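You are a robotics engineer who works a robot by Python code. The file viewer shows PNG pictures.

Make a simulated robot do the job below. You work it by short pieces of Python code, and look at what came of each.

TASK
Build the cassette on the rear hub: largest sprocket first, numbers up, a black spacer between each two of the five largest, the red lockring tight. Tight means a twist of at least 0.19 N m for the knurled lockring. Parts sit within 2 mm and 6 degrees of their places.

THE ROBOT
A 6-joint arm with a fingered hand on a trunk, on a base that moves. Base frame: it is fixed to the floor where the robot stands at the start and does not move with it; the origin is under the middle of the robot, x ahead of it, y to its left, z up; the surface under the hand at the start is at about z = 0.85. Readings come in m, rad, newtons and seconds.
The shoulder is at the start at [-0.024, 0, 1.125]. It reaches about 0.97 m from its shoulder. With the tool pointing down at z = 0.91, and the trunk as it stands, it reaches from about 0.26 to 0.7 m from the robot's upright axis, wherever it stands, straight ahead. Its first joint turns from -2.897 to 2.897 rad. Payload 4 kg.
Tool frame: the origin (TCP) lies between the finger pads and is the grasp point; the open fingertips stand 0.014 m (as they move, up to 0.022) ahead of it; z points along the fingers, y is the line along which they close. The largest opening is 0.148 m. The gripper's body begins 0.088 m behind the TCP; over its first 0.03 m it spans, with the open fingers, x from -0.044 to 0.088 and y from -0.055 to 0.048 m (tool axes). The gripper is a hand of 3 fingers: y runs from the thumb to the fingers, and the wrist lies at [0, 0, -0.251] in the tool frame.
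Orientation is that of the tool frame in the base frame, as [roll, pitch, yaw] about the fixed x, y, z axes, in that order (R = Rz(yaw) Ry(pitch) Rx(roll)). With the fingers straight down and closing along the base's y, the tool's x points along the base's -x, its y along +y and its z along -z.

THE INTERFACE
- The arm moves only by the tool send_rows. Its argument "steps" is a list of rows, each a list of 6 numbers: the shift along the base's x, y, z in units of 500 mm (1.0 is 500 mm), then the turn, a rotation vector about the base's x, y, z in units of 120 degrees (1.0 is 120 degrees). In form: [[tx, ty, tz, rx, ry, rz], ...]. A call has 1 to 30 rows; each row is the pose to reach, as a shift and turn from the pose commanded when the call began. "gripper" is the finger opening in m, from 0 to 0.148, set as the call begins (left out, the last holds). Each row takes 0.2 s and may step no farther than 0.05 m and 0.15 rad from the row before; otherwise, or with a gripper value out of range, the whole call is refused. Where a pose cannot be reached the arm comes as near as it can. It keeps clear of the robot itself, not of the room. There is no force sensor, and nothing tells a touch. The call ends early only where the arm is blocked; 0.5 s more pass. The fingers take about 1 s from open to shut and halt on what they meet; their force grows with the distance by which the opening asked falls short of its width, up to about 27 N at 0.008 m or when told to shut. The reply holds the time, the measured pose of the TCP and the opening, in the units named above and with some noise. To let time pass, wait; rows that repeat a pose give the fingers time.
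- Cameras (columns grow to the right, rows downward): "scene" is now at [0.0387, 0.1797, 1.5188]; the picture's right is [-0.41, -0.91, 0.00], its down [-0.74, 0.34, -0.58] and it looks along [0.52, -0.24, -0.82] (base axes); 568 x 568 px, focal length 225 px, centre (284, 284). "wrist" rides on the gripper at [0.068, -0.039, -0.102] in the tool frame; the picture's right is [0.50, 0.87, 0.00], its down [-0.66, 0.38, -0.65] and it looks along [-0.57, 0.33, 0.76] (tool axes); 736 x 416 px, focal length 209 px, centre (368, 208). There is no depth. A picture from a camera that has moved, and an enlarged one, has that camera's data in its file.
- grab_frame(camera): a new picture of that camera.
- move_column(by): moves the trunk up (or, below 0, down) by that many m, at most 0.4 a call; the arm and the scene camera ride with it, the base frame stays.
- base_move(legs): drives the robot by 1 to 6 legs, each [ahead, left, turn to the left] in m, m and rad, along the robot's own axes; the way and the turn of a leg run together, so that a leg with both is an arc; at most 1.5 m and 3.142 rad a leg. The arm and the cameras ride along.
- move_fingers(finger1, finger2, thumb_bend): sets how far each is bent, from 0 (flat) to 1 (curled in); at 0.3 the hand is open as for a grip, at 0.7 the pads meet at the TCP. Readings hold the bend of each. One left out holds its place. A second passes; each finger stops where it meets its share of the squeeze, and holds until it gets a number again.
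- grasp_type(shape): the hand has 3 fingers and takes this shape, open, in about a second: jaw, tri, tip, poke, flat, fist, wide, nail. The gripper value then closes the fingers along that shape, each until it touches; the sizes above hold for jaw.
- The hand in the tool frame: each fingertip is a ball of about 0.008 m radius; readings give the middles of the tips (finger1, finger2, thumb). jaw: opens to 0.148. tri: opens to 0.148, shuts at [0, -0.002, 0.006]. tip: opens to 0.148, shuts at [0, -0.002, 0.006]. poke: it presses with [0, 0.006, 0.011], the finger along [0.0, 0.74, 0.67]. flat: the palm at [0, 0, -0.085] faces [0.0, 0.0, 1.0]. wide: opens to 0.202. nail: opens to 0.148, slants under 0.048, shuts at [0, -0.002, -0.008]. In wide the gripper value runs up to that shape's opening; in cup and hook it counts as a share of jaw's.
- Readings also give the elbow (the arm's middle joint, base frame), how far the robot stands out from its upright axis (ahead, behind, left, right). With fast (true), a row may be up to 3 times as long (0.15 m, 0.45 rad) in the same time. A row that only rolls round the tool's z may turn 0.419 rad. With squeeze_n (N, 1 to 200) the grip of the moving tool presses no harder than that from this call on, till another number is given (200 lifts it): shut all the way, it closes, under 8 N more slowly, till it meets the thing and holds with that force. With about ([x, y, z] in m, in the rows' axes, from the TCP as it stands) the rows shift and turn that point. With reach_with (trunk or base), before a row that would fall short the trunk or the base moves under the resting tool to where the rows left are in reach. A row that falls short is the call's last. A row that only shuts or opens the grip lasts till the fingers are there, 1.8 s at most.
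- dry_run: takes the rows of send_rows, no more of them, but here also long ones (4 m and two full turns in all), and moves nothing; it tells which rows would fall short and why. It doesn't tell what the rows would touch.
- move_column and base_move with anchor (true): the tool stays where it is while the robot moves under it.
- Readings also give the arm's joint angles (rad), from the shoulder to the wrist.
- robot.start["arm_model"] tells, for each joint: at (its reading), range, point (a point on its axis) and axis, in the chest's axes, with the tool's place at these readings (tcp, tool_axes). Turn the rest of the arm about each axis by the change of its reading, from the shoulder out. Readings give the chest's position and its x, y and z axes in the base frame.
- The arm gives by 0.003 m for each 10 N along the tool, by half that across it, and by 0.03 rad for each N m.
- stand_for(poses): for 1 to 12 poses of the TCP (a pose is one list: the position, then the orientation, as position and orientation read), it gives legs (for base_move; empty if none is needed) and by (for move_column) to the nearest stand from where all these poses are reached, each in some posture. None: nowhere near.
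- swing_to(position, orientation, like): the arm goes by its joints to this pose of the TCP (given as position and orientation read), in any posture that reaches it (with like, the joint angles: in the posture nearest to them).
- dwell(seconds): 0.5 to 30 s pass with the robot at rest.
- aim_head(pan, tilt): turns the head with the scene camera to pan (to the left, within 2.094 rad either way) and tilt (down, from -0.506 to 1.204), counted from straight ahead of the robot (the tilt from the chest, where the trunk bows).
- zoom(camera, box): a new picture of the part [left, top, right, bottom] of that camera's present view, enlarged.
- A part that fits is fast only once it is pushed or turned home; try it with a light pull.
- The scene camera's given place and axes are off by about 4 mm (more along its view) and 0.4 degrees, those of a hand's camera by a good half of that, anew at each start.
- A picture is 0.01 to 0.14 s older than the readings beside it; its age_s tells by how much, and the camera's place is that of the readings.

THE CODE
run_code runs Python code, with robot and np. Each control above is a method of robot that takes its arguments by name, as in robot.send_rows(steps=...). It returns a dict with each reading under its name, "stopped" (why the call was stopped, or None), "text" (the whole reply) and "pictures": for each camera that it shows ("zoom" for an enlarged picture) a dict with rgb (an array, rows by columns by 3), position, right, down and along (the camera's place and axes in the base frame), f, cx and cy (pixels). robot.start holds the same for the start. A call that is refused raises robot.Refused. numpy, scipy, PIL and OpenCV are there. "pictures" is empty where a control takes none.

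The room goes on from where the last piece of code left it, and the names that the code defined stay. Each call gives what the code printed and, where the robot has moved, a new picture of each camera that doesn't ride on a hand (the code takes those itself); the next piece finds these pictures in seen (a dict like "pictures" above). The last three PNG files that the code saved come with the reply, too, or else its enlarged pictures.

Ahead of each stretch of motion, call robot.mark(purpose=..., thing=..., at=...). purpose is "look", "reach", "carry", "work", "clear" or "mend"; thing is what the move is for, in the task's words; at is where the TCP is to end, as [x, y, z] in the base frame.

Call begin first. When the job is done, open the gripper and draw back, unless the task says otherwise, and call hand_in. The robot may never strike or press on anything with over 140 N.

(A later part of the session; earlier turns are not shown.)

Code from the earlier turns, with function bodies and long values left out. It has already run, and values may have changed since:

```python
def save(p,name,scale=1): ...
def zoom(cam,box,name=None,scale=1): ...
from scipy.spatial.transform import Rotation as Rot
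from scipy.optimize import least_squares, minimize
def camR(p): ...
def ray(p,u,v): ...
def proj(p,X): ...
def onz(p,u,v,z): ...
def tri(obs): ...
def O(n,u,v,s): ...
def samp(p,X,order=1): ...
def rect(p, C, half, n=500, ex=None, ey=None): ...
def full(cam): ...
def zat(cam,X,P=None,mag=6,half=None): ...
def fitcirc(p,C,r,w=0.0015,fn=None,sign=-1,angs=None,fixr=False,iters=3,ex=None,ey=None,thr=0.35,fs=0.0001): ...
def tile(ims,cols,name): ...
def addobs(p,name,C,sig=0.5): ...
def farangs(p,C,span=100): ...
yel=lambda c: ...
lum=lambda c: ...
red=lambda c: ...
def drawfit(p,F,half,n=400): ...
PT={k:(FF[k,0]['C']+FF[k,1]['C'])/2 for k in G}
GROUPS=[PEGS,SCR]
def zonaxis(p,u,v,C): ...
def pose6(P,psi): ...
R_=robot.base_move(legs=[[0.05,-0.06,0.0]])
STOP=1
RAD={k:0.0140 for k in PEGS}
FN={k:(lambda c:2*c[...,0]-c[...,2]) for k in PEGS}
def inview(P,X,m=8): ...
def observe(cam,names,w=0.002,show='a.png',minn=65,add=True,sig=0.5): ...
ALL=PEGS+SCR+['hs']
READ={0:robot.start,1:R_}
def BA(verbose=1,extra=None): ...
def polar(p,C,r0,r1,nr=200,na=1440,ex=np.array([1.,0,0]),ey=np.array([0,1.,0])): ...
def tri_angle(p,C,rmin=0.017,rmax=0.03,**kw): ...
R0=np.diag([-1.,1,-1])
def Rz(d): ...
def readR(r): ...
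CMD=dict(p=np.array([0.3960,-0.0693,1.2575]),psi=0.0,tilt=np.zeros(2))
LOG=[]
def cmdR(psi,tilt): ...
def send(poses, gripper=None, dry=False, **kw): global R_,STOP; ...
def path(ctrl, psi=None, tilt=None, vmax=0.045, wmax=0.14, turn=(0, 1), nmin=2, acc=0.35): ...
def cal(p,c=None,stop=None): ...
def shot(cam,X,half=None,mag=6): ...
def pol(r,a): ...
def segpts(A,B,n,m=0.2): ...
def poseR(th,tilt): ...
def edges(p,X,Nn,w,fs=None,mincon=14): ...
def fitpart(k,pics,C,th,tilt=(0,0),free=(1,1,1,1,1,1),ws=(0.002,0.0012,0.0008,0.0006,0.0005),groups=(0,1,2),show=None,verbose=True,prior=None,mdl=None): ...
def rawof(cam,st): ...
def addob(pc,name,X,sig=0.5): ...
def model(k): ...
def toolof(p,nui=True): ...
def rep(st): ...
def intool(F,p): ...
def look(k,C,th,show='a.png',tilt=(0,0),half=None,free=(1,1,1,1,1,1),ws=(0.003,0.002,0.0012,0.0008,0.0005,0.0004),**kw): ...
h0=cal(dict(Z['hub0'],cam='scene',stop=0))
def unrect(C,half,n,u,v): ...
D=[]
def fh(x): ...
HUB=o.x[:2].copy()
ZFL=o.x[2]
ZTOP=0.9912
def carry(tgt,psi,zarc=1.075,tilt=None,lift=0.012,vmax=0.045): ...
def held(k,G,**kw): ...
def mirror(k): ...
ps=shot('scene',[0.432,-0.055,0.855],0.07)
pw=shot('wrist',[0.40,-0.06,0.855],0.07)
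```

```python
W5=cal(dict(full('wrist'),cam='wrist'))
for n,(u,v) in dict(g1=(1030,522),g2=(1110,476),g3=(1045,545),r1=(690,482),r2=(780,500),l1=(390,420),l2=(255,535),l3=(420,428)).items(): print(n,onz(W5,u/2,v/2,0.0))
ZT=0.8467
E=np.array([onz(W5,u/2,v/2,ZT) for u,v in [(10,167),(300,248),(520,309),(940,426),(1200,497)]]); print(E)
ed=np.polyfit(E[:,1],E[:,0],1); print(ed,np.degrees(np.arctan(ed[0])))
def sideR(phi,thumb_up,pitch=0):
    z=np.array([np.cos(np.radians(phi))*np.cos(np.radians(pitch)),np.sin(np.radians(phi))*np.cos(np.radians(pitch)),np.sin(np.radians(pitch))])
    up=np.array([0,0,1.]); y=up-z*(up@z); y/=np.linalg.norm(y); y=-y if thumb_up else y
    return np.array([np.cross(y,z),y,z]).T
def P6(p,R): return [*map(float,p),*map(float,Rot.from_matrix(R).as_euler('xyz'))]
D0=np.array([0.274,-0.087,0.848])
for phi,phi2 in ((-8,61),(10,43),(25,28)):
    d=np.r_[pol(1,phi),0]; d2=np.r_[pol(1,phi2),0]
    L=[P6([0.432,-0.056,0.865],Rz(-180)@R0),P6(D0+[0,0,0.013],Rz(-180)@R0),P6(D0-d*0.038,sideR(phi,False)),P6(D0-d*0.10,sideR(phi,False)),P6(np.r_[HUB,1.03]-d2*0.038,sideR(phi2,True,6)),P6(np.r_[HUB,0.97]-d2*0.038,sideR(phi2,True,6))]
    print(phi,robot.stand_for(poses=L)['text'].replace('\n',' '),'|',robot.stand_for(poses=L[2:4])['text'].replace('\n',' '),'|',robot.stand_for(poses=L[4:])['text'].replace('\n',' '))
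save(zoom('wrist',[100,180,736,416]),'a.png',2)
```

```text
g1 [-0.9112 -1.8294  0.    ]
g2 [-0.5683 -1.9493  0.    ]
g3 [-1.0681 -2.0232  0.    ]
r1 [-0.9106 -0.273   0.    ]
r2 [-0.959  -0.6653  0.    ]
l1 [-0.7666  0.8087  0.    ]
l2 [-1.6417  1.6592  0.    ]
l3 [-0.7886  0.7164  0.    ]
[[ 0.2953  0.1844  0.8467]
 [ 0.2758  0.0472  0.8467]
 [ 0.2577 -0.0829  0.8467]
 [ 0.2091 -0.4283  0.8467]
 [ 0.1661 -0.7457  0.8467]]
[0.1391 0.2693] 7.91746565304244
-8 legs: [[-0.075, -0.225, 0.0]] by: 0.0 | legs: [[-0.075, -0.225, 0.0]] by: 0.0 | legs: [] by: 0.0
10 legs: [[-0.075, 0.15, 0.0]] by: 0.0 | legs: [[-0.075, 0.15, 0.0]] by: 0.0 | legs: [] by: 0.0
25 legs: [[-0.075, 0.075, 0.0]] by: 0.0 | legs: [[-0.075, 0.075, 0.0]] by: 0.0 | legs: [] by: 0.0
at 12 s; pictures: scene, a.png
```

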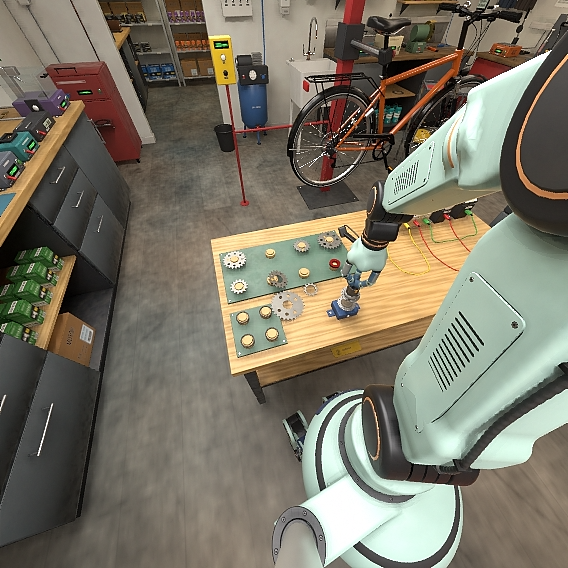

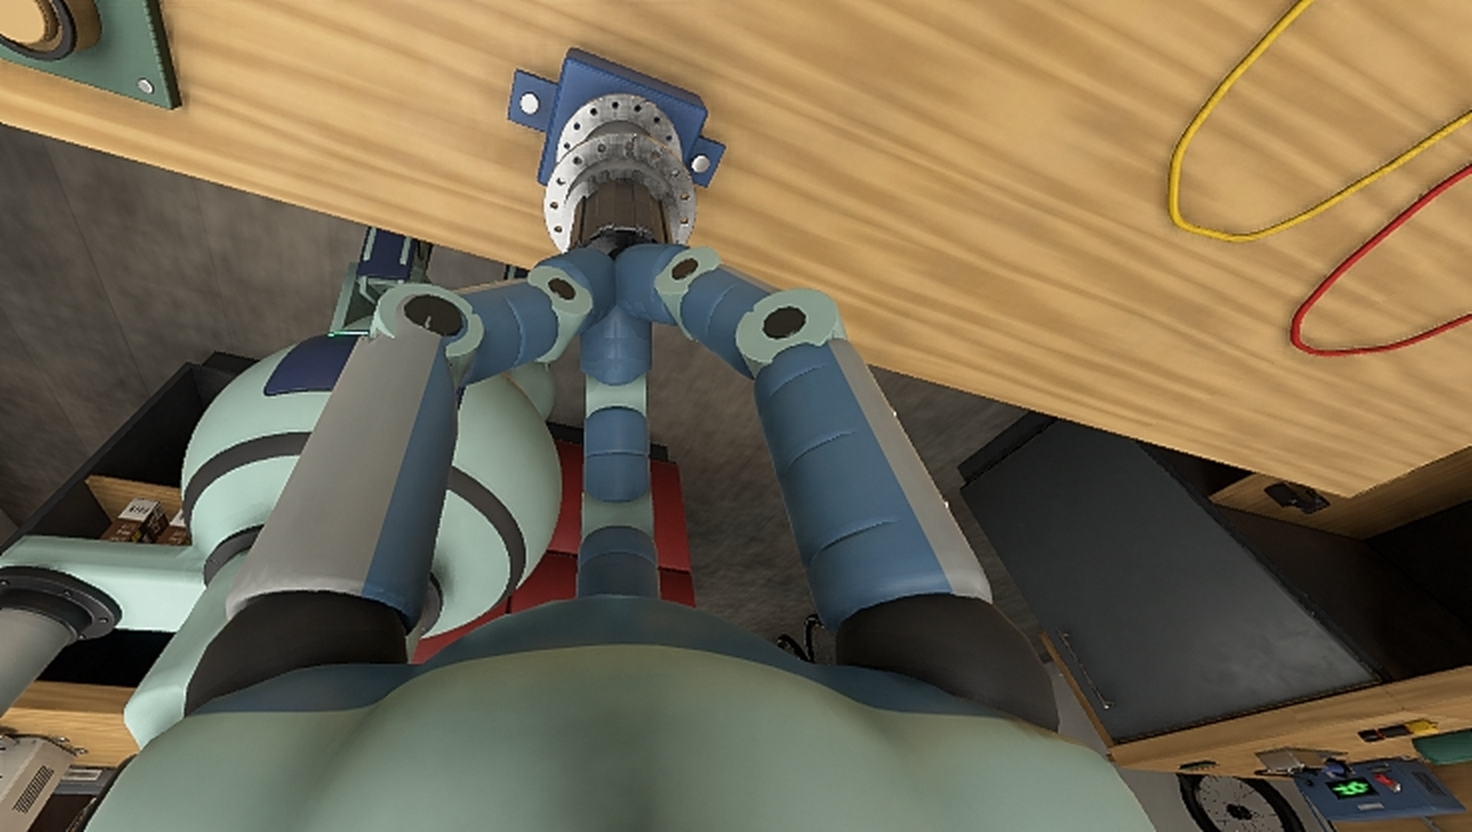

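```python
AM=robot.start['arm_model']; Q0=np.array(AM['at']); AX=np.array(AM['axis']); AP=np.array(AM['point']); QR=np.array(AM['range']); JI=[0,1,3,4,5,6]
RCH=np.array(READ[4]['chest axes']).T; CH0=np.array(READ[4]['chest position'])-[0.051,-0.0605,0]
def fk(q,base=(0.051,-0.0605)):
    R=np.eye(3); t=np.zeros(3); P={}
    for j in JI:
        P[j]=R@AP[j]+t; Rj=Rot.from_rotvec(AX[j]/np.linalg.norm(AX[j])*(q[j]-Q0[j])).as_matrix(); t=t+R@(AP[j]-Rj@AP[j]); R=R@Rj
    c=CH0+[base[0],base[1],0]
    return c+RCH@(R@np.array(AM['tcp'])+t),RCH@R@np.array(AM['tool_axes']).T,{j:c+RCH@P[j] for j in P}
def ik(p,R,q,base):
    q=np.array(q,float)
    def f(x):
        qq=q.copy(); qq[JI]=x; t,Rr,_=fk(qq,base); return np.r_[(t-p),0.3*Rot.from_matrix(Rr@R.T).as_rotvec(),1e-4*(x-q[JI])]
    o=least_squares(f,q[JI],method='lm'); q[JI]=o.x; return q,np.linalg.norm(o.fun[:6])
print(fk(READ[4]['joint angles'])[0],READ[4]['position'])
for base in [(-0.22,-0.06),(-0.22,-0.2),(-0.25,-0.15),(-0.25,-0.3),(-0.2,-0.35),(-0.22,0.1)]:
  for phi in (-8,12):
    phi2=53.5-phi; d=np.r_[pol(1,phi),0]; d2=np.r_[pol(1,phi2),0]; print('base',base,'phi',phi)
    for n,p,R,q in [('drag0',[0.432,-0.056,0.865],Rz(-180)@R0,READ[5]['joint angles']),('pre',D0-d*0.09,sideR(phi,False),[0,1,0,2.2,0,-1.5,-1.6]),('pick',D0-d*0.034,sideR(phi,False),[0,1,0,2.2,0,-1.5,-1.6]),('hub',np.r_[HUB,0.975]-d2*0.034,sideR(phi2,True,6),[0.4,.7,0,2,1,-1.5,1.])]:
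        qq,e=ik(np.array(p),R,q,base); P=fk(qq,base)[2]; print('   ',n,np.round(qq,2),round(e,4),'wrist r',round(np.hypot(*(P[5][:2]-base)),2),'elbow',np.round(P[3],2))
```

```text
[ 0.6666 -0.0887  0.8791] [0.6667, -0.0887, 0.8782]
base (-0.22, -0.06) phi -8
    drag0 [-0.01  1.01  0.    0.93 -0.    1.07  1.58] 0.0 wrist r 0.65 elbow [ 0.11 -0.06  1.25]
    pre [-0.09  1.31  0.    2.4   0.3  -2.25  0.18] 0.0 wrist r 0.16 elbow [ 0.13 -0.03  1.14]
    pick [-0.04  1.22  0.    2.3   0.21 -2.07  0.1 ] 0.0 wrist r 0.21 elbow [ 0.13 -0.04  1.17]
    hub [0.72 1.17 0.   1.22 1.51 1.85 0.64] 0.0 wrist r 0.59 elbow [ 0.04 -0.3   1.2 ]
base (-0.22, -0.06) phi 12
    drag0 [-0.01  1.01  0.    0.93 -0.    1.07  1.58] 0.0 wrist r 0.65 elbow [ 0.11 -0.06  1.25]
    pre [ 0.42  1.27  0.    2.35 -0.73 -2.08 -0.35] 0.0 wrist r 0.19 elbow [ 0.1  -0.21  1.15]
    pick [ 0.3   1.21  0.    2.26 -0.56 -1.98 -0.2 ] 0.0 wrist r 0.23 elbow [ 0.11 -0.17  1.18]
    hub [0.73 1.01 0.   1.67 1.76 1.71 0.37] 0.0 wrist r 0.49 elbow [ 0.03 -0.28  1.26]
base (-0.22, -0.2) phi -8
    drag0 [-0.21  1.07  0.    0.8  -0.03  1.14  1.79] 0.0 wrist r 0.67 elbow [ 0.11 -0.13  1.23]
    pre [-0.64  1.25  0.    2.29  0.86 -1.97  0.31] 0.0 wrist r 0.22 elbow [0.06 0.02 1.17]
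    pick [-0.51  1.2   0.    2.2   0.69 -1.9   0.18] 0.0 wrist r 0.26 elbow [ 0.08 -0.02  1.18]
    hub [0.52 1.01 0.   1.62 1.62 1.74 0.4 ] 0.0 wrist r 0.5 elbow [ 0.07 -0.37  1.25]
base (-0.22, -0.2) phi 12
    drag0 [-0.21  1.07  0.    0.8  -0.03  1.14  1.79] 0.0 wrist r 0.67 elbow [ 0.11 -0.13  1.23]
    pre [-0.19  1.3   0.    2.39 -0.03 -2.24 -0.04] 0.0 wrist r 0.17 elbow [ 0.12 -0.13  1.14]
    pick [-0.19  1.22  0.    2.28 -0.02 -2.05 -0.04] 0.0 wrist r 0.22 elbow [ 0.12 -0.13  1.17]
    hub [ 0.49  0.91  0.    1.97 -1.19 -1.68  3.3 ] 0.0 wrist r 0.4 elbow [ 0.06 -0.35  1.28]
base (-0.25, -0.15) phi -8
    drag0 [-0.13  1.19  0.    0.55 -0.02  1.27  1.71] 0.0 wrist r 0.69 elbow [ 0.09 -0.1   1.18]
    pre [-0.42  1.24  0.    2.29  0.63 -2.03  0.24] 0.0 wrist r 0.22 elbow [ 0.07 -0.    1.17]
    pick [-0.33  1.19  0.    2.19  0.49 -1.91  0.13] 0.0 wrist r 0.26 elbow [ 0.08 -0.03  1.18]
    hub [0.57 1.09 0.   1.39 1.61 1.76 0.55] 0.0 wrist r 0.55 elbow [ 0.04 -0.34  1.22]
base (-0.25, -0.15) phi 12
    drag0 [-0.13  1.19  0.    0.55 -0.02  1.27  1.71] 0.0 wrist r 0.69 elbow [ 0.09 -0.1   1.18]
    pre [ 0.03  1.25  0.    2.34 -0.29 -2.14 -0.15] 0.0 wrist r 0.19 elbow [ 0.1  -0.16  1.16]
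    pick [-0.01  1.19  0.    2.22 -0.22 -1.97 -0.09] 0.0 wrist r 0.25 elbow [ 0.1  -0.15  1.18]
    hub [0.55 0.96 0.   1.79 1.91 1.65 0.28] 0.0 wrist r 0.46 elbow [ 0.03 -0.32  1.27]
base (-0.25, -0.3) phi -8
    drag0 [-0.33  1.36  0.    0.21 -0.04  1.41  1.91] 0.0186 wrist r 0.7 elbow [ 0.08 -0.18  1.12]
    pre [-0.81  1.2   0.    2.06  0.97 -1.77  0.12] 0.0 wrist r 0.32 elbow [-0.01 -0.04  1.19]
    pick [-0.7   1.18  0.    1.98  0.84 -1.71  0.03] 0.0 wrist r 0.35 elbow [ 0.01 -0.07  1.19]
    hub [0.33 0.98 0.   1.68 1.78 1.65 0.36] 0.0 wrist r 0.48 elbow [ 0.06 -0.41  1.26]
base (-0.25, -0.3) phi 12
    drag0 [-0.33  1.36  0.    0.21 -0.04  1.41  1.91] 0.0186 wrist r 0.7 elbow [ 0.08 -0.18  1.12]
    pre [-0.51  1.22  0.    2.25  0.33 -2.02  0.08] 0.0 wrist r 0.24 elbow [ 0.05 -0.12  1.18]
    pick [-0.47  1.18  0.    2.13  0.26 -1.86  0.02] 0.0 wrist r 0.29 elbow [ 0.06 -0.14  1.19]
    hub [ 0.25  0.9   0.    2.   -0.96 -1.64  3.25] 0.0 wrist r 0.39 elbow [ 0.06 -0.38  1.29]
base (-0.2, -0.35) phi -8
    drag0 [-0.42  1.26  0.    0.42 -0.06  1.34  2.  ] 0.0 wrist r 0.7 elbow [ 0.12 -0.2   1.16]
    pre [-1.    1.22  0.    2.03  1.16 -1.74  0.11] 0.0 wrist r 0.34 elbow [-0.02 -0.04  1.19]
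    pick [-0.88  1.2   0.    1.96  1.02 -1.71  0.04] 0.0 wrist r 0.36 elbow [ 0.02 -0.07  1.19]
    hub [0.26 0.92 0.   1.91 1.83 1.66 0.19] 0.0 wrist r 0.42 elbow [ 0.11 -0.43  1.28]
base (-0.2, -0.35) phi 12
    drag0 [-0.42  1.26  0.    0.42 -0.06  1.34  2.  ] 0.0 wrist r 0.7 elbow [ 0.12 -0.2   1.16]
    pre [-0.76  1.25  0.    2.26  0.61 -2.01  0.18] 0.0 wrist r 0.24 elbow [ 0.05 -0.1   1.17]
    pick [-0.67  1.2   0.    2.15  0.48 -1.89  0.07] 0.0 wrist r 0.28 elbow [ 0.07 -0.12  1.19]
    hub [ 0.15  0.87  0.    2.19 -0.88 -1.72  3.12] 0.0 wrist r 0.33 elbow [ 0.11 -0.4   1.3 ]
base (-0.22, 0.1) phi -8
    drag0 [0.23 1.08 0.   0.78 0.03 1.15 1.33] 0.0 wrist r 0.67 elbow [0.11 0.02 1.22]
    pre [ 0.57  1.26  0.    2.31 -0.5  -2.09 -0.18] 0.0 wrist r 0.21 elbow [ 0.07 -0.1   1.16]
    pick [ 0.5   1.2   0.    2.2  -0.38 -1.95 -0.08] 0.0 wrist r 0.26 elbow [ 0.08 -0.07  1.18]
    hub [0.89 1.63 0.   0.21 1.64 1.97 1.24] 0.0179 wrist r 0.69 elbow [-0.02 -0.19  1.04]
base (-0.22, 0.1) phi 12
    drag0 [0.23 1.08 0.   0.78 0.03 1.15 1.33] 0.0 wrist r 0.67 elbow [0.11 0.02 1.22]
    pre [ 0.86  1.21  0.    2.11 -1.1  -1.78 -0.19] 0.0 wrist r 0.3 elbow [ 0.   -0.18  1.19]
    pick [ 0.73  1.19  0.    2.04 -0.95 -1.75 -0.1 ] 0.0 wrist r 0.33 elbow [ 0.04 -0.14  1.19]
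    hub [0.91 1.24 0.   1.1  1.66 1.77 0.73] 0.0 wrist r 0.61 elbow [-0.01 -0.19  1.18]
at 12 s; pictures: none, as the robot has not moved
```

```python
robot.mark(purpose='mend',thing='lift the empty hand off the axle',at=[0.315,-0.215,1.07])
send(path([[HUB[0],HUB[1],1.05],[0.315,-0.215,1.07]],vmax=0.03))
observe('wrist',['hs','hs2','s4','m4','spD','spC','spB','s2'],0.003,'b.png',minn=60)
BA(1); rep(STOP)
ph=shot('wrist',[*HUB,0.975],0.04); pt=shot('wrist',[*HUB,0.991],0.02); phs=shot('scene',[*HUB,0.97],0.04); HUBPICS=[ph,pt,phs]
tile([rect(pt,[*HUB,ZTOP],0.022,800),rect(ph,[*HUB,ZFL],0.035,800),rect(phs,[*HUB,ZTOP],0.022,800),rect(phs,[*HUB,ZFL],0.035,800)],2,'a.png')
```

```text
stop 6 t 13.9 cmd [ 0.315 -0.215  1.07 ] -199.2 read-cmd mm [1.5 1.1 0.3] mrad [-1.2  1.5  2.1] w 0.0 q [0.532, -0.138, 0.0, 2.244, 0.082, 0.923, 1.328] chest [-0.0026, -0.0604, 1.1292]
  tips [[0.0061, 0.0017, 0.0065], [-0.0046, 0.0016, 0.0071], [0.0, -0.0084, 0.0053]] [0.7, 0.71, 0.7]
wrist hs [ 0.48 -0.88] 4.21 0.07 110 
wrist hs2 [ 0.45 -1.24] 4.37 0.05 76 
wrist s4 [ 0.53 -0.64] 2.87 0.04 120 
wrist spD [ 0.54 -0.62] 13.88 0.08 69 
scene [-0.95  1.38  1.7   4.97  6.88 -4.68] sd [0.94 1.28 1.73 0.85 1.13 1.53]
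wrist [ 0.08  0.81  0.27  1.31  1.29 -1.02] sd [0.35 1.29 1.52 1.5  1.34 1.52]
rms px 0.0802660023086469 cost 12.887110745400458 159
('scene', 2) [-0.    0.    0.02 -0.02 -0.01  0.  ]
('scene', 5) [-0.01 -0.01 -0.01  0.03  0.   -0.01]
('wrist', 0) [ 0.12 -0.5  -0.12  2.69  1.2  -0.77]
('wrist', 1) [ 0.22  0.13  0.24 -0.97  0.23  1.53]
('wrist', 2) [-0.3   0.22  0.31 -0.61 -0.18  1.03]
('wrist', 3) [ 0.   -0.   -0.1   0.12  0.5   0.13]
('wrist', 5) [ 0.29  0.48 -0.83 -0.31 -0.64 -1.74]
('wrist', 6) [-0.33 -0.25  0.5  -0.33 -0.53 -0.63]
6 cam [ 0.3167 -0.214   1.0705] -read mm [ 0.2 -0.1  0.2] mrad [ 0.8 -0.9 -0.9]
6 adj [ 0.3164 -0.2136  1.0699] -read mm [-0.1  0.3 -0.4] mrad [ 1.5 -0.4 -0.8]
at 14 s; pictures: scene, b.png, a.png
```

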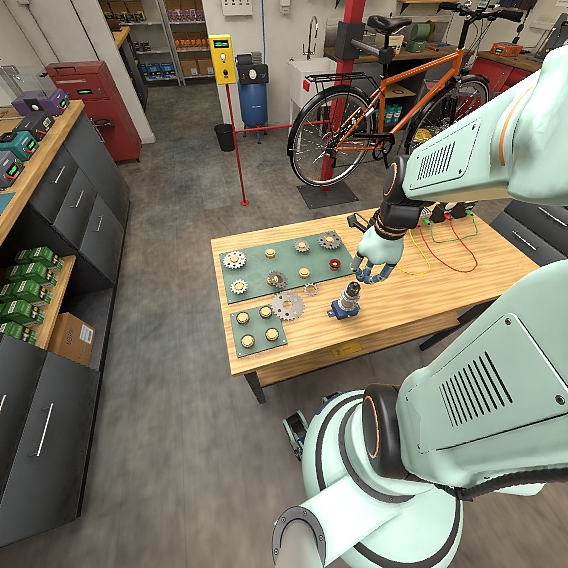

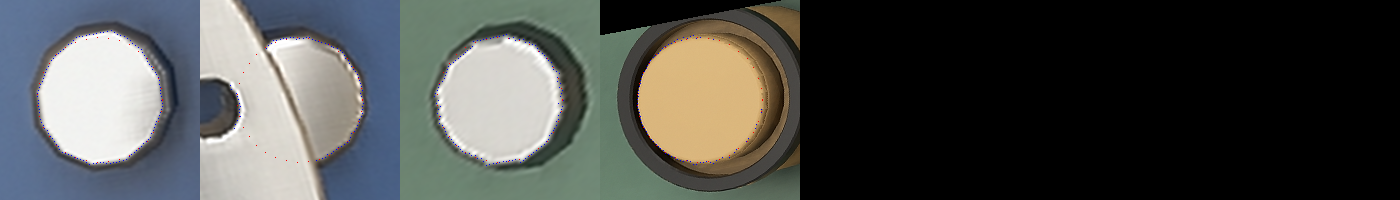

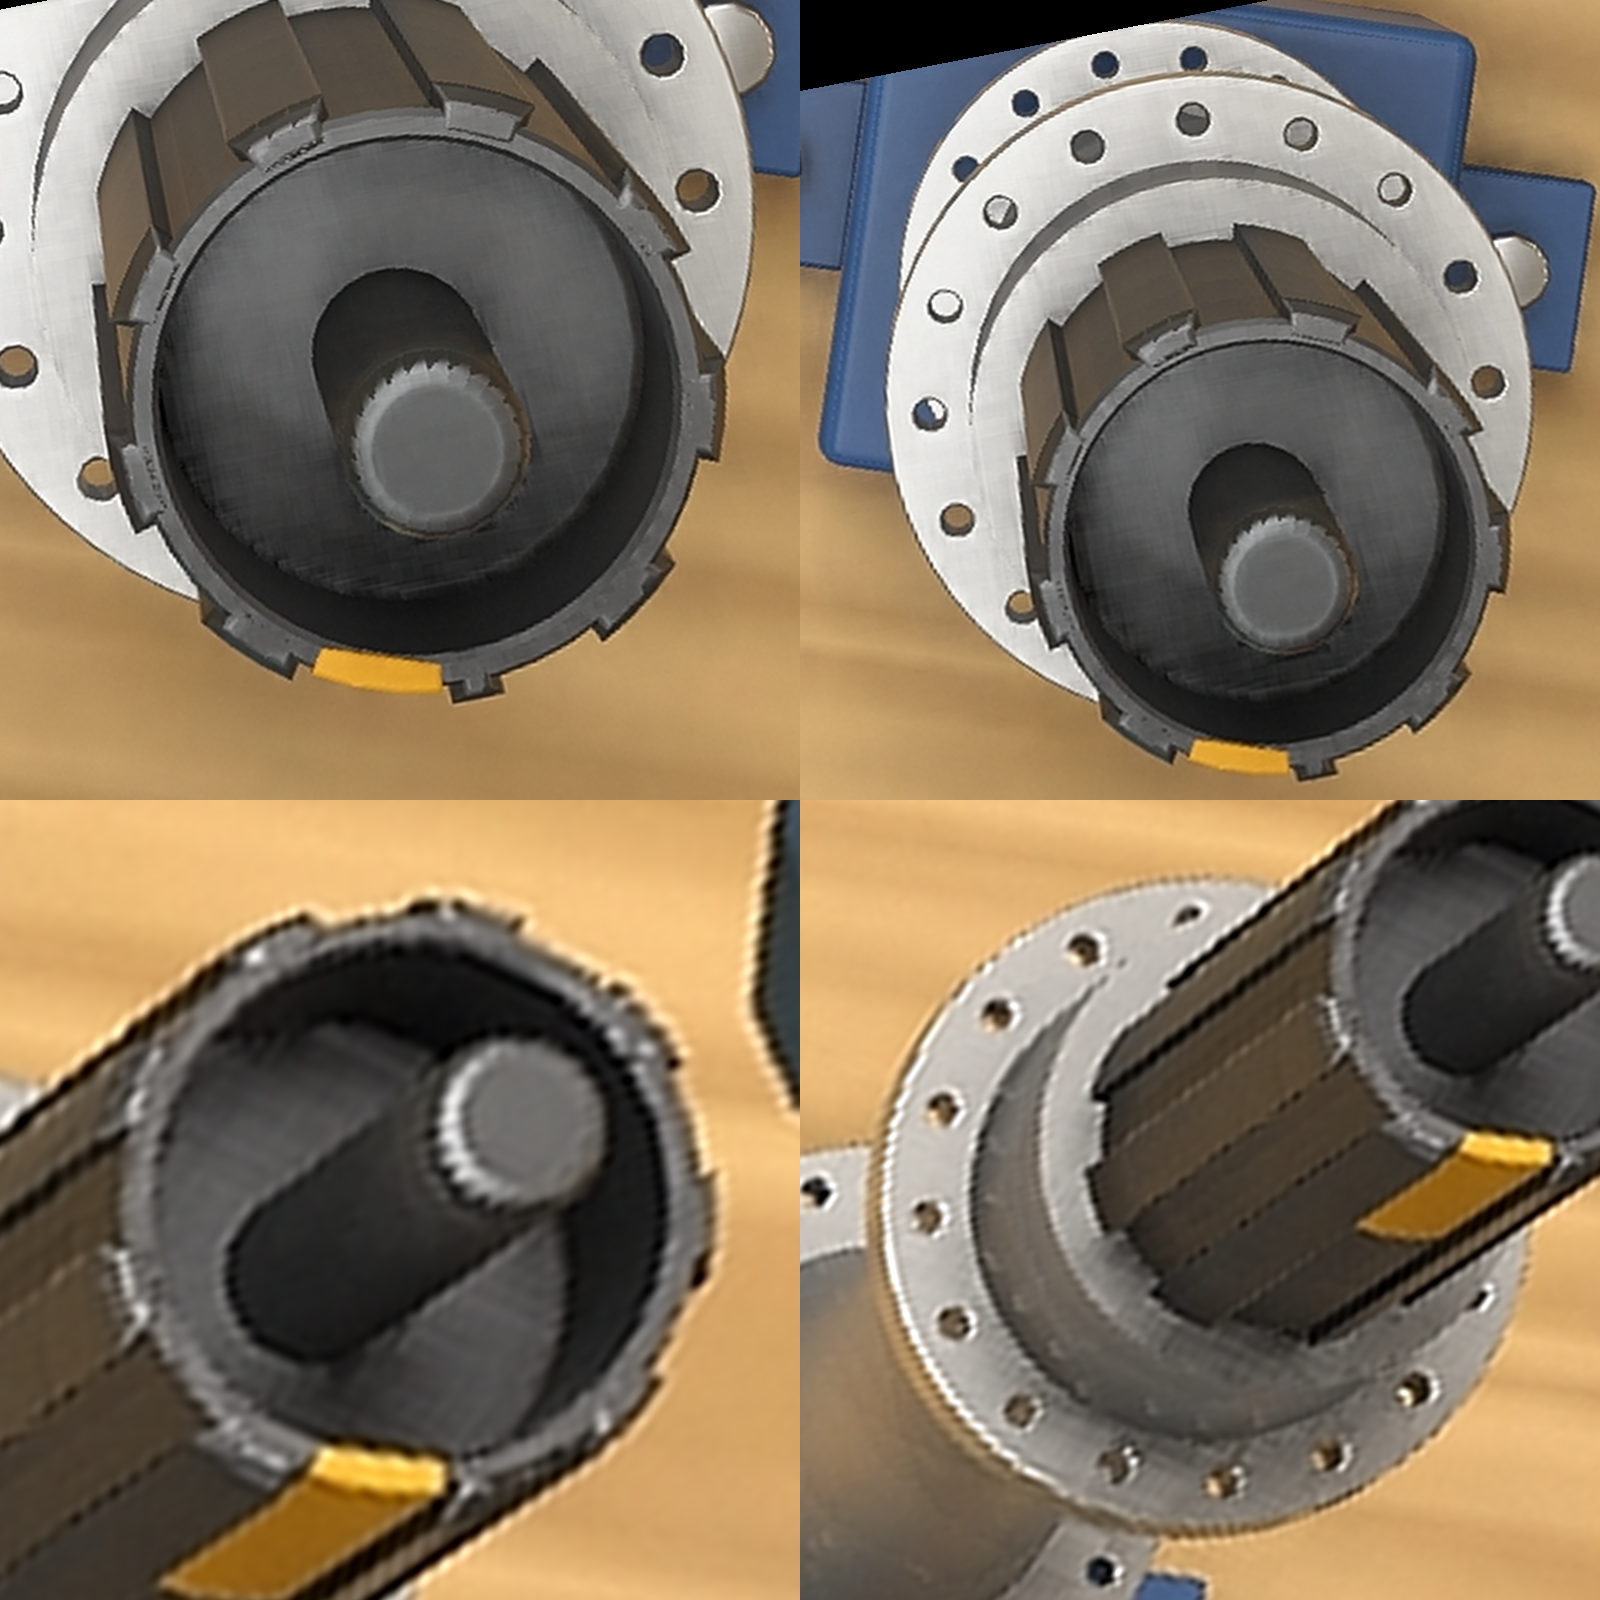

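```python
def holename(X): return 'f%d'%(int(np.round((np.degrees(np.arctan2(X[1]-HUB[1],X[0]-HUB[0]))-3.2)/22.5))%16)
for p,L in [(ph,[(1193,118),(1088,147),(1000,211),(944,304),(929,413),(956,519),(1300,133),(1394,188),(1460,275),(1488,382)]),(phs,[(1082,147),(996,214),(942,309),(927,416),(954,521),(1020,609),(1116,664),(1222,681),(1327,654),(1414,589)])]:
    for u,v in L:
        X=unrect([*HUB,ZFL],0.035,800,u-800+.5,v+.5); addob(p,holename(X),X,sig=0.7)
for p,lv,uv,a in D:
    if lv==0:
        X=onz(p,*uv,ZFL); addob(p,holename(X),X,sig=1.0)
for p in (pt,phs,h0):
    Fr=fitcirc(p,[*HUB+[0,-0.0008],ZTOP],0.0144,0.001,fn=lum,sign=1,iters=4,thr=0.2); print('rim',Fr['C'],Fr['r'],Fr['mad'],Fr['n']); addob(p,'rim',Fr['C'],sig=1.0)
    Fa=fitcirc(p,[*HUB+[0,-0.0008],1.0007],0.0046,0.001,fn=lum,sign=-1,iters=4,thr=0.2); print('axle',Fa['C'],Fa['r'],Fa['mad'],Fa['n']); addob(p,'axle',Fa['C'],sig=1.5)
def hubcon(P):
    fs=[n for n in P if n[0]=='f' and n[1:].isdigit()]; X=np.array([P[n] for n in fs]); i=np.array([int(n[1:]) for n in fs])
    z=X[:,0]+1j*X[:,1]; A=np.c_[np.ones(len(z)),np.exp(1j*np.radians(22.5*i))]; s=np.linalg.lstsq(A,z,rcond=None)[0]; e=z-A@s
    global HUBFIT; HUBFIT=(np.array([s[0].real,s[0].imag]),abs(s[1]),np.degrees(np.angle(s[1])),X[:,2].mean())
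    return np.r_[e.real/3e-5,e.imag/3e-5,(X[:,2]-X[:,2].mean())/3e-5,(P['rim'][:2]-HUBFIT[0])/5e-5,(P['axle'][:2]-HUBFIT[0])/5e-5]
BA(1,hubcon); hubcon(PT); print(HUBFIT,PT['rim'],PT['axle'],PT['28'],PT['s4'])
HUB=HUBFIT[0]; ZTOP=PT['rim'][2]; ZFL=HUBFIT[3]
pt=cal(pt); ph=cal(ph)
ims=[np.nan_to_num(polar(p,[*HUB,z],0.013,0.019,200,1440)[0][::-1]).astype(np.uint8) for p,z in((pt,ZTOP),(pt,ZTOP-0.002),(ph,ZTOP-0.034),(ph,ZTOP-0.036),(cal(phs),ZTOP-0.034),(cal(phs),ZTOP-0.036))]
tile(ims,1,'a.png')
```

```text
rim [ 0.3395 -0.2207  0.9912] 0.014530286586714401 0.05904247207411638 88
axle [ 0.3397 -0.2207  1.0007] 0.004366446306776595 0.0809952957127125 95
rim [ 0.3393 -0.2203  0.9912] 0.014261895274683713 0.147275853576055 90
axle [ 0.339  -0.2203  1.0007] 0.004399482717565102 0.11195262644622195 110
rim [ 0.3393 -0.2199  0.9912] 0.014221814931831932 0.11762104216147054 97
axle [ 0.3391 -0.2197  1.0007] 0.004445381486488399 0.1018855763409896 108
scene [-0.87  1.36  1.74  5.01  6.91 -4.48] sd [0.87 1.24 1.71 0.79 1.09 1.45]
wrist [-0.07  0.78  0.19  1.1   1.4  -0.71] sd [0.31 1.26 1.49 1.24 1.32 1.46]
rms px 0.13709902763290674 cost 16.78147682360974 200
('scene', 5) [ 0.   -0.01 -0.01  0.02  0.01 -0.01]
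('scene', 6) [-0.03 -0.01  0.01  0.02 -0.04 -0.  ]
('wrist', 0) [ 0.09 -0.48 -0.12  2.9   1.16 -0.84]
('wrist', 1) [ 0.24  0.09  0.26 -0.82  0.09  1.44]
('wrist', 2) [-0.3   0.21  0.32 -0.58 -0.35  0.97]
('wrist', 3) [ 0.   -0.   -0.09  0.15  0.42  0.06]
('wrist', 5) [ 0.36  0.49 -0.8  -0.54 -0.54 -1.65]
('wrist', 6) [-0.41 -0.25  0.44 -0.62 -0.15 -0.3 ]
(array([ 0.3395, -0.2206]), np.float64(0.02452392070635701), np.float64(3.243819206331292), np.float64(0.9475514907006113)) [ 0.3394 -0.2206  0.9911] [ 0.3395 -0.2206  1.0001] [ 0.6656 -0.0895  0.8765] [0.3199 0.0084 0.8565]
at 14 s; pictures: a.png
```

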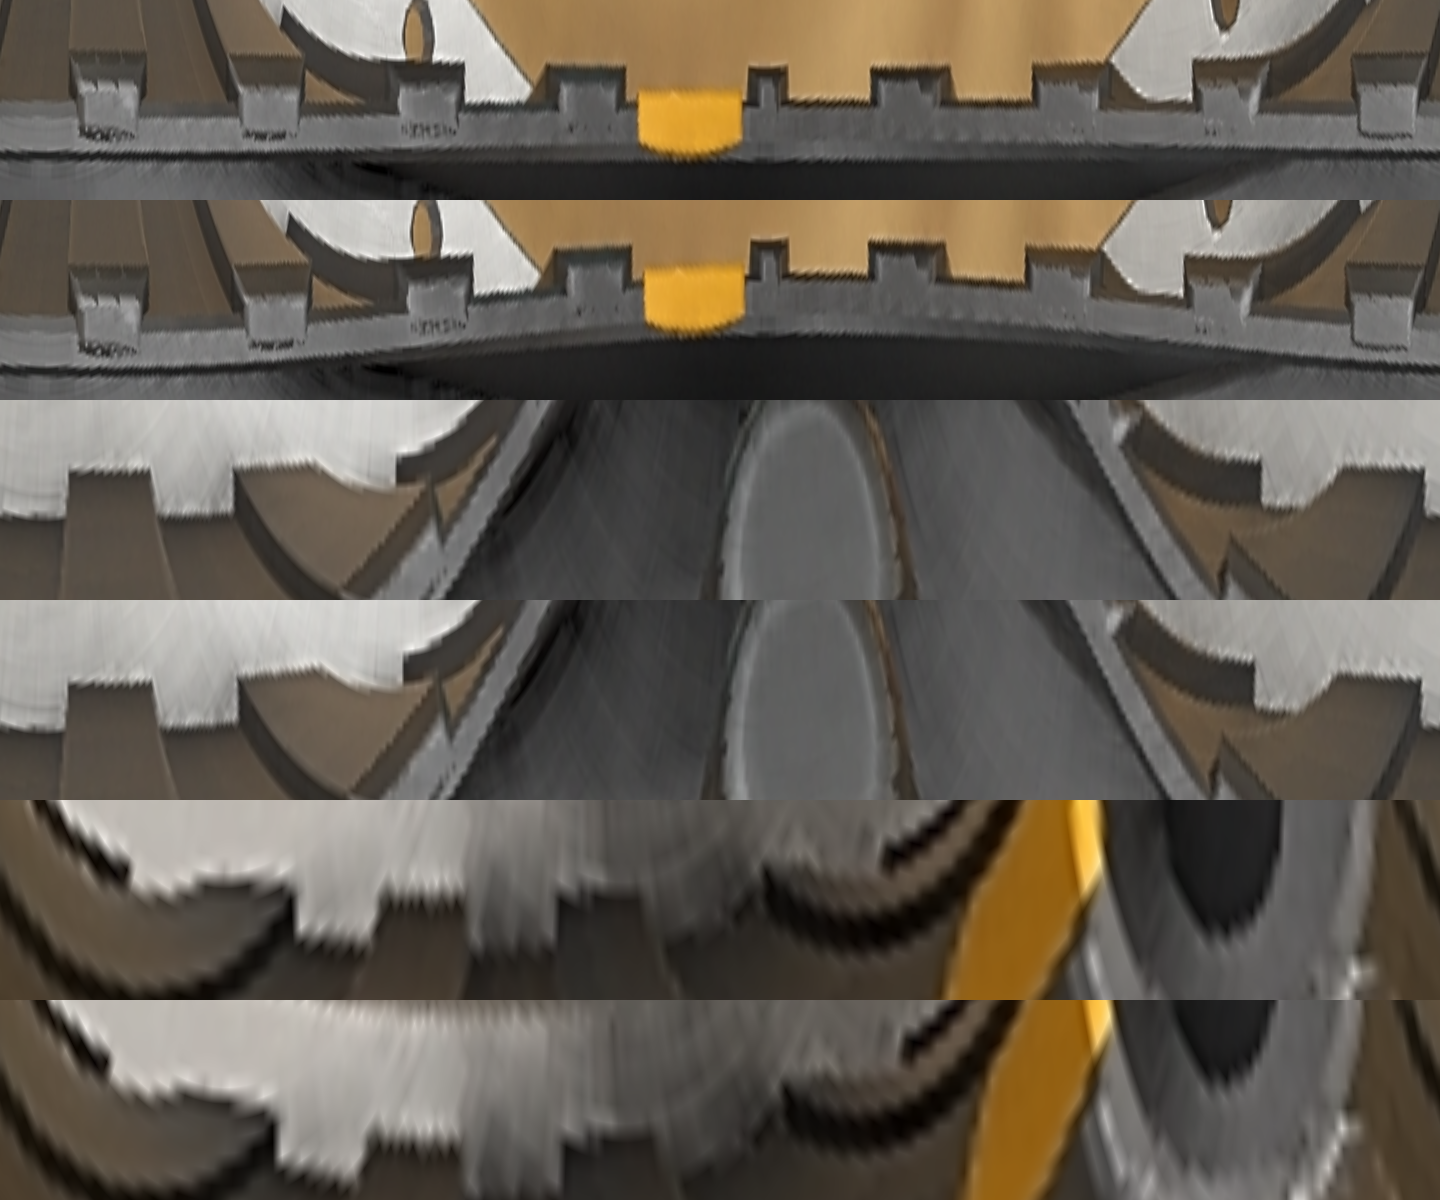

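```python
ZSEAT=0.9576
CMD['R']=cmdR(CMD['psi'],CMD['tilt'])
def rowsof(poses,p0,R0_):
    rows=[];prev=np.zeros(3)
    for p,R in poses:
        rv=Rot.from_matrix(R@R0_.T).as_rotvec(); n=np.linalg.norm(rv)
        if n>1e-6:
            alt=rv/n*(n-2*np.pi)
            if np.linalg.norm(alt-prev)<np.linalg.norm(rv-prev): rv=alt
        prev=rv; rows.append([*map(float,(np.array(p)-p0)/0.5),*map(float,rv/np.radians(120))])
    return rows
def report():
    er=Rot.from_matrix(readR(R_)@CMD['R'].T).as_rotvec()
    print('stop',STOP,'t',R_['t'],'cmd',CMD['p'],round(CMD['psi'],2),'read-cmd mm',np.round((np.array(R_['position'])-CMD['p'])*1000,1),'mrad',np.round(er*1000,1),'w',R_['width'],'q',R_['joint angles'],'chest',R_['chest position'])
    print('  tips',R_['fingertips'],R_['bend'])
    if R_['stopped']: print('STOPPED',R_['stopped'],R_['text'])
    extra=[l for l in R_['text'].split('\n') if ':' not in l or l.split(':')[0] not in R_]
    if extra: print(extra)
def did(r):
    global STOP,R_
    R_=r; STOP+=1; READ[STOP]=r; LOG.append((STOP,dict(CMD),r))
def send(poses,gripper=None,dry=False,quiet=False,**kw):
    for i in range(0,len(poses),30):
        ch=poses[i:i+30]; PR=[(np.array(c[0],float),cmdR(c[1],c[2]) if len(c)==3 else c[1]) for c in ch]
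        rows=rowsof(PR,CMD['p'],CMD['R'])
        if dry: print(robot.dry_run(steps=rows)['text']); return
        a=dict(kw)
        if gripper is not None and i==0: a['gripper']=float(gripper)
        r=robot.send_rows(steps=rows,**a)
        CMD['p'],CMD['R']=PR[-1]
        if len(ch[-1])==3: CMD['psi'],CMD['tilt']=float(ch[-1][1]),np.array(ch[-1][2],float)
        did(r)
        if r['stopped']: break
    if not quiet or R_['stopped']: report()
    return R_
BASE=np.array([-0.235,-0.17]); sh=np.r_[BASE-[0.051,-0.0605],0]
phi=-8; d=np.r_[pol(1,phi),0]; phi2=53.5-phi; d2=np.r_[pol(1,phi2),0]
T=[('drag0',np.array([0.432,-0.056,0.865]),Rz(-90)@R0),('drag0h',np.array([0.432,-0.056,0.93]),Rz(-90)@R0),('drag1',D0+[0,0,0.013],Rz(-90)@R0),('prehigh',D0-d*0.07+[0,0,0.09],sideR(phi,False,-10)),('pre',D0-d*0.085,sideR(phi,False,-8)),('pick',D0-d*0.034,sideR(phi,False,-8)),('flip',D0+d*0.03+[0,0,0.14],sideR(phi,False,0)),('hub',np.r_[HUB,0.975]-d2*0.034,sideR(phi2,True,6))]
for n,p,R in T:
    print(n,robot.stand_for(poses=[P6(p-sh,R)])['text'].replace('\n',' '),np.round(ik(p,R,[0,1,0,2.,0,-1.5,0] if n[0]!='d' else [0,1,0,1,0,1,0],BASE)[0],2))
```

```text
drag0 legs: [[0.3, 0.525, 0.0]] by: 0.0 [-0.16  1.11  0.    0.71 -0.02  1.19  0.17]
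drag0h legs: [[0.3, 0.525, 0.0]] by: 0.0 [-0.17  1.03  0.    0.68 -0.02  1.29  0.17]
drag1 legs: [] by: 0.0 [-0.15  0.67  0.    1.67 -0.03  0.67  0.18]
prehigh legs: [] by: 0.0 [-0.49  0.8   0.    2.52  0.63 -1.68  0.13]
pre legs: [] by: 0.0 [-0.5   1.14  0.    2.37  0.67 -1.85  0.24]
pick legs: [] by: 0.0 [-0.4   1.09  0.    2.27  0.55 -1.76  0.14]
flip legs: [] by: 0.0 [-0.33  0.75  0.    2.31  0.47 -1.63 -0.02]
hub legs: [] by: 0.0 [ 0.56  1.06  0.    1.49 -1.54 -1.75 -2.66]
at 14 s; pictures: scene
```

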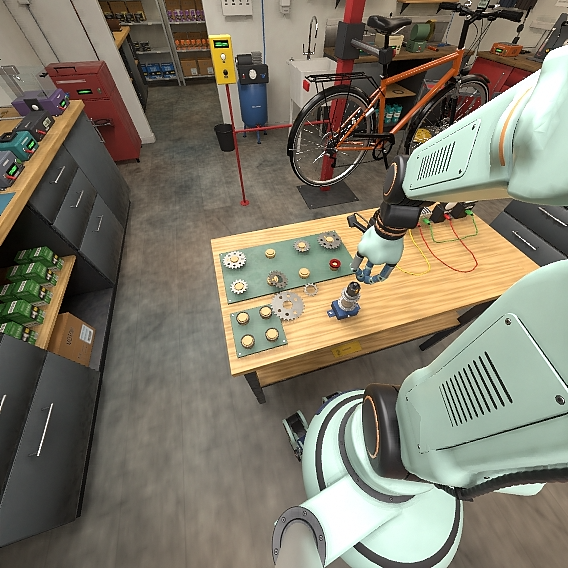

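```python
BASE=np.array([-0.225,-0.17]); sh=np.r_[BASE-[0.051,-0.0605],0]
for n,p,R in T[:3]:
    print(n,robot.dry_run(steps=rowsof([(p-sh,R)],CMD['p'],CMD['R']))['text'].split('\n')[0])
for n,p,R in T[3:]+[('mid',D0-d*0.085+[0,0,0.04],sideR(phi,False,-8))]:
    print(n,robot.stand_for(poses=[P6(p-sh,R)])['text'].replace('\n',' '),np.round(ik(p,R,[0,1,0,2.,0,-1.5,0],BASE)[0],2))
```

```text
drag0 every row is in reach
drag0h every row is in reach
drag1 every row is in reach
prehigh legs: [] by: 0.0 [-0.51  0.81  0.    2.55  0.65 -1.7   0.15]
pre legs: [] by: 0.0 [-0.52  1.15  0.    2.39  0.7  -1.87  0.27]
pick legs: [] by: 0.0 [-0.42  1.1   0.    2.3   0.57 -1.78  0.15]
flip legs: [] by: 0.0 [-0.34  0.75  0.    2.33  0.48 -1.65 -0.01]
hub legs: [] by: 0.0 [ 0.56  1.04  0.    1.53 -1.55 -1.76 -2.68]
mid legs: [] by: 0.0 [-0.53  1.02  0.    2.47  0.7  -1.84  0.25]
at 14 s; pictures: scene
```

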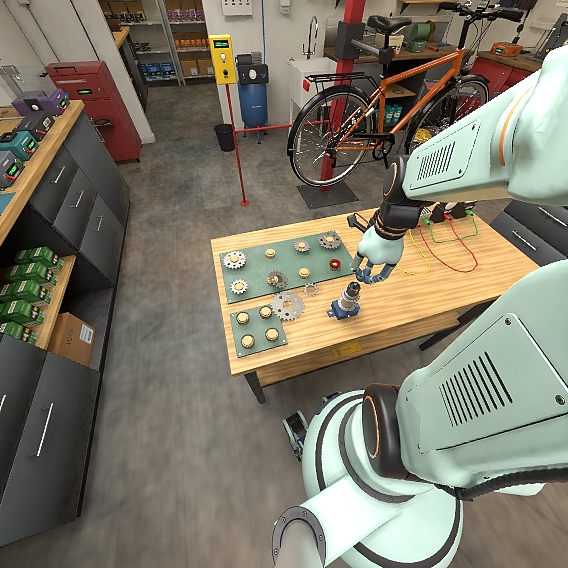

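```python
def drive(dx,dy,**kw):
    s0=full('scene'); r=robot.base_move(legs=[[float(dx),float(dy),0.0]],**kw); s1=full('scene')
    a=np.arctan2(s1['right'][1],s1['right'][0])-np.arctan2(s0['right'][1],s0['right'][0]); Ra=Rz(np.degrees(a))
    if not kw.get('anchor'):
        p=Ra@(CMD['p']-s0['position'])+s1['position']; CMD['p']=np.r_[p[:2],CMD['p'][2]]; CMD['psi']+=np.degrees(a); CMD['R']=Ra@CMD['R']
    did(r); print('base',r['robot x, y, heading'],'cam',s1['position'],'turn',a); report()
robot.mark(purpose='mend',thing='largest sprocket (28), lying face down: stand back to turn it over',at=[0.04,-0.325,1.07])
drive(-0.276,-0.11)
observe('scene',['28','24','21','16','14','12','spA','spB','spC','spD','s1','s3','s4','m1','m2','hs'],0.002,None);
```

```text
base [-0.2178, -0.167, -0.007] cam [-0.1804  0.0117  1.5188] turn -0.007829538177585027
stop 7 t 16.2 cmd [ 0.0426 -0.3246  1.07  ] -199.65 read-cmd mm [0.5 0.6 1.1] mrad [-2.1  1.8  1.9] w 0.0 q [0.532, -0.138, 0.0, 2.244, 0.082, 0.925, 1.326] chest [-0.2734, -0.1672, 1.1285]
  tips [[0.0061, 0.0017, 0.0065], [-0.0046, 0.0016, 0.0071], [0.0, -0.0084, 0.0053]] [0.7, 0.71, 0.7]
scene 28 [-0.37  0.22] 13.95 0.23 72 REJ
scene 24 [-0.47  0.23] 13.86 0.13 93 
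scene 21 [-0.56  0.08] 13.82 0.23 60 REJ
scene 16 [-0.3   0.17] 13.89 0.19 83 
scene 14 [-0.13  0.03] 13.9 0.15 93 
scene 12 [-0.34  0.28] 13.95 0.19 75 
scene spA [-0.13  0.08] 14.01 0.15 87 
scene spB [-0.12  0.22] 13.94 0.12 88 
scene spC [-0.03  0.12] 13.95 0.16 91 
scene spD [0.01 0.16] 13.94 0.15 91 
scene s1 [0.08 0.13] 2.84 0.14 101 
scene s3 [0.26 0.09] 2.97 0.09 112 
scene s4 [0.23 0.18] 3.02 0.11 103 
scene m1 [-0.32  0.06] 2.8 0.15 80 
scene m2 [0.08 0.16] 2.91 0.12 96 
scene hs [-0.22  0.26] 4.42 0.14 97
at 16 s; pictures: scene, 324_zoom.png, 325_zoom.png, 326_zoom.png
```

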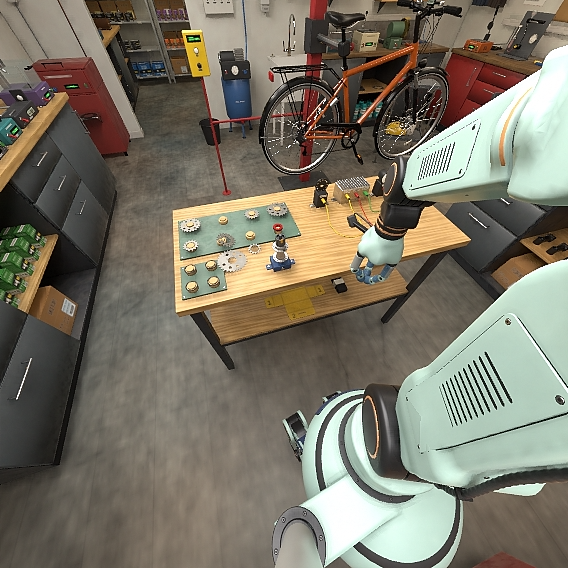

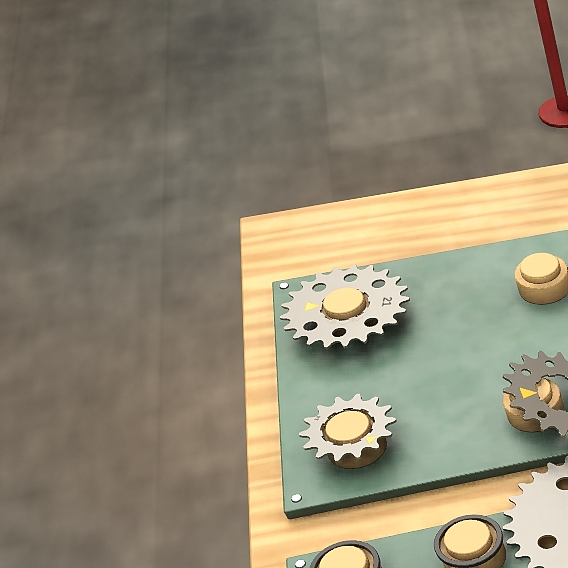

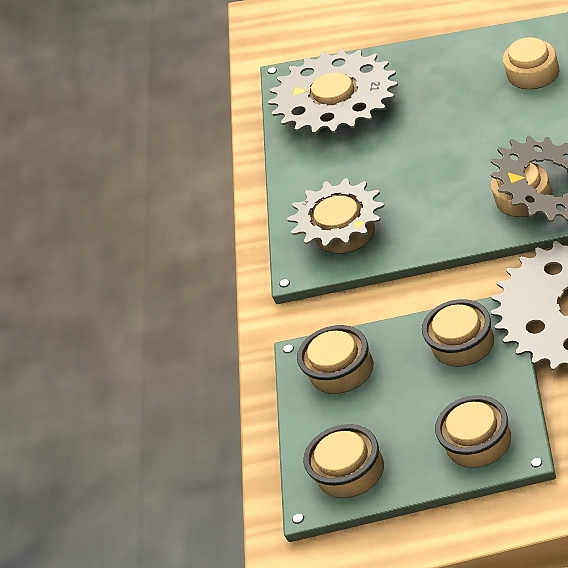

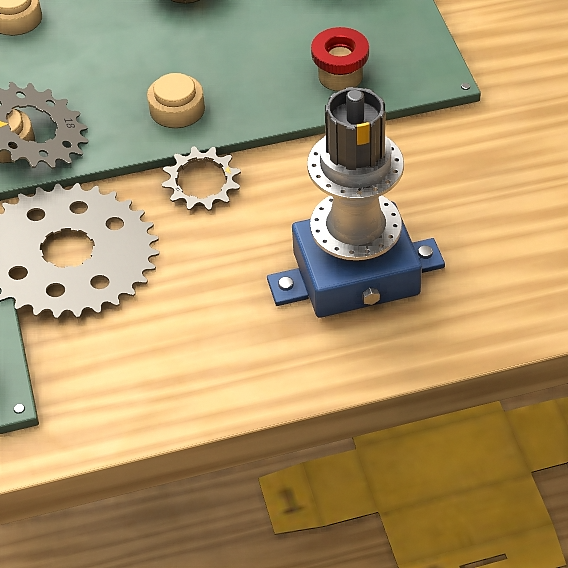

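```python
BA(1,hubcon); hubcon(PT); print(HUBFIT,PT['rim'],PT['s4']); HUB=HUBFIT[0]; ZTOP=PT['rim'][2]; ZFL=HUBFIT[3]
ps=shot('scene',[0.432,-0.055,0.855],0.07)
Fm=fitpart('28',[ps],[0.4323,-0.0562,0.8533],-118.75,np.radians([5.3,-0.9]),ws=(0.002,0.0015,0.001,0.001),mdl=mirror('28'),free=(1,1,0,1,0,0))
tgt=np.array([Fm['C'][0],Fm['C'][1]-0.0015,0.885])
pl=path([[0.2,-0.14,1.09],[0.40,-0.06,1.02],tgt+[0,0,0.05],tgt],psi=-90,turn=(0,0.9)); print(len(pl))
for p,a,t in pl: print(np.round(p,3),round(a),round(np.linalg.norm(p[:2]-HUB),3),end=' | ')
send(pl,dry=True)
robot.mark(purpose='mend',thing='largest sprocket (28): fingertips into its bore',at=[float(tgt[0]),float(tgt[1]),0.864])
send(pl)
save(full('wrist'),'a.png',2); save(shot('scene',tgt,0.08),'b.png',1.8)
```

```text
scene [-0.87  1.54  1.91  5.41  6.95 -4.3 ] sd [0.65 1.21 1.64 0.68 0.76 0.8 ]
wrist [-0.07  0.81  0.12  0.95  1.18 -0.6 ] sd [0.29 1.26 1.48 1.23 1.05 1.08]
rms px 0.13659430463853592 cost 17.976202048634953 214
('scene', 6) [-0.03 -0.01  0.01  0.01 -0.03 -0.  ]
('scene', 7) [ 0.02 -0.01 -0.02  0.05  0.01 -0.04]
('wrist', 0) [ 0.11 -0.52 -0.05  2.88  1.14 -0.86]
('wrist', 1) [ 0.28  0.04  0.29 -0.85  0.1   1.43]
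('wrist', 2) [-0.32  0.23  0.29 -0.62 -0.44  0.98]
('wrist', 3) [-0.04  0.04 -0.13  0.05  0.37  0.11]
('wrist', 5) [ 0.36  0.52 -0.83 -0.46 -0.51 -1.63]
('wrist', 6) [-0.41 -0.26  0.43 -0.57 -0.13 -0.29]
(array([ 0.3395, -0.2206]), np.float64(0.02451953243805021), np.float64(3.2299073177674353), np.float64(0.9476559835262218)) [ 0.3395 -0.2206  0.9912] [0.32   0.0084 0.8567]
28 C [433.12 -56.11 853.3 ] th -118.78 tilt deg [ 5.3 -0.9] sd [0.01 0.01 0.   0.32 0.   0.  ]
    [(0, 161, 161, 0.043, 0.107), (1, 250, 252, 0.037, 0.082), (2, 144, 144, 0.028, 0.077)]
18
[ 0.054 -0.311  1.071] -198 0.3 | [ 0.075 -0.287  1.073] -193 0.272 | [ 0.104 -0.256  1.075] -185 0.238 | [ 0.13  -0.231  1.076] -178 0.21 | [ 0.154 -0.208  1.075] -170 0.186 | [ 0.177 -0.187  1.074] -162 0.166 | [ 0.2   -0.168  1.072] -154 0.149 | [ 0.223 -0.151  1.068] -147 0.136 | [ 0.247 -0.134  1.063] -139 0.126 | [ 0.272 -0.119  1.056] -131 0.122 | [ 0.297 -0.105  1.048] -123 0.123 | [ 0.324 -0.092  1.036] -116 0.129 | [ 0.353 -0.081  1.02 ] -108 0.14 | [ 0.383 -0.071  0.997] -100 0.156 | [ 0.411 -0.062  0.965] -93 0.174 | [ 0.429 -0.058  0.926] -90 0.185 | [ 0.433 -0.058  0.898] -90 0.188 | [ 0.433 -0.058  0.885] -90 0.188 | every row is in reach
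fingertips at the last pose, as now bent (base frame): [[0.436, -0.051, 0.879], [0.436, -0.061, 0.88], [0.426, -0.057, 0.88]]
stop 8 t 20.2 cmd [ 0.4331 -0.0576  0.885 ] -90.0 read-cmd mm [ 0.9  0.7 -0.4] mrad [-3.   4.6 -0.8] w 0.0 q [-0.173, 1.019, 0.0, 0.846, -0.028, 1.148, 0.173] chest [-0.273, -0.1671, 1.1286]
  tips [[0.0061, 0.0017, 0.0065], [-0.0046, 0.0016, 0.0071], [0.0, -0.0084, 0.0053]] [0.7, 0.71, 0.7]
at 20 s; pictures: scene, a.png, b.png
```

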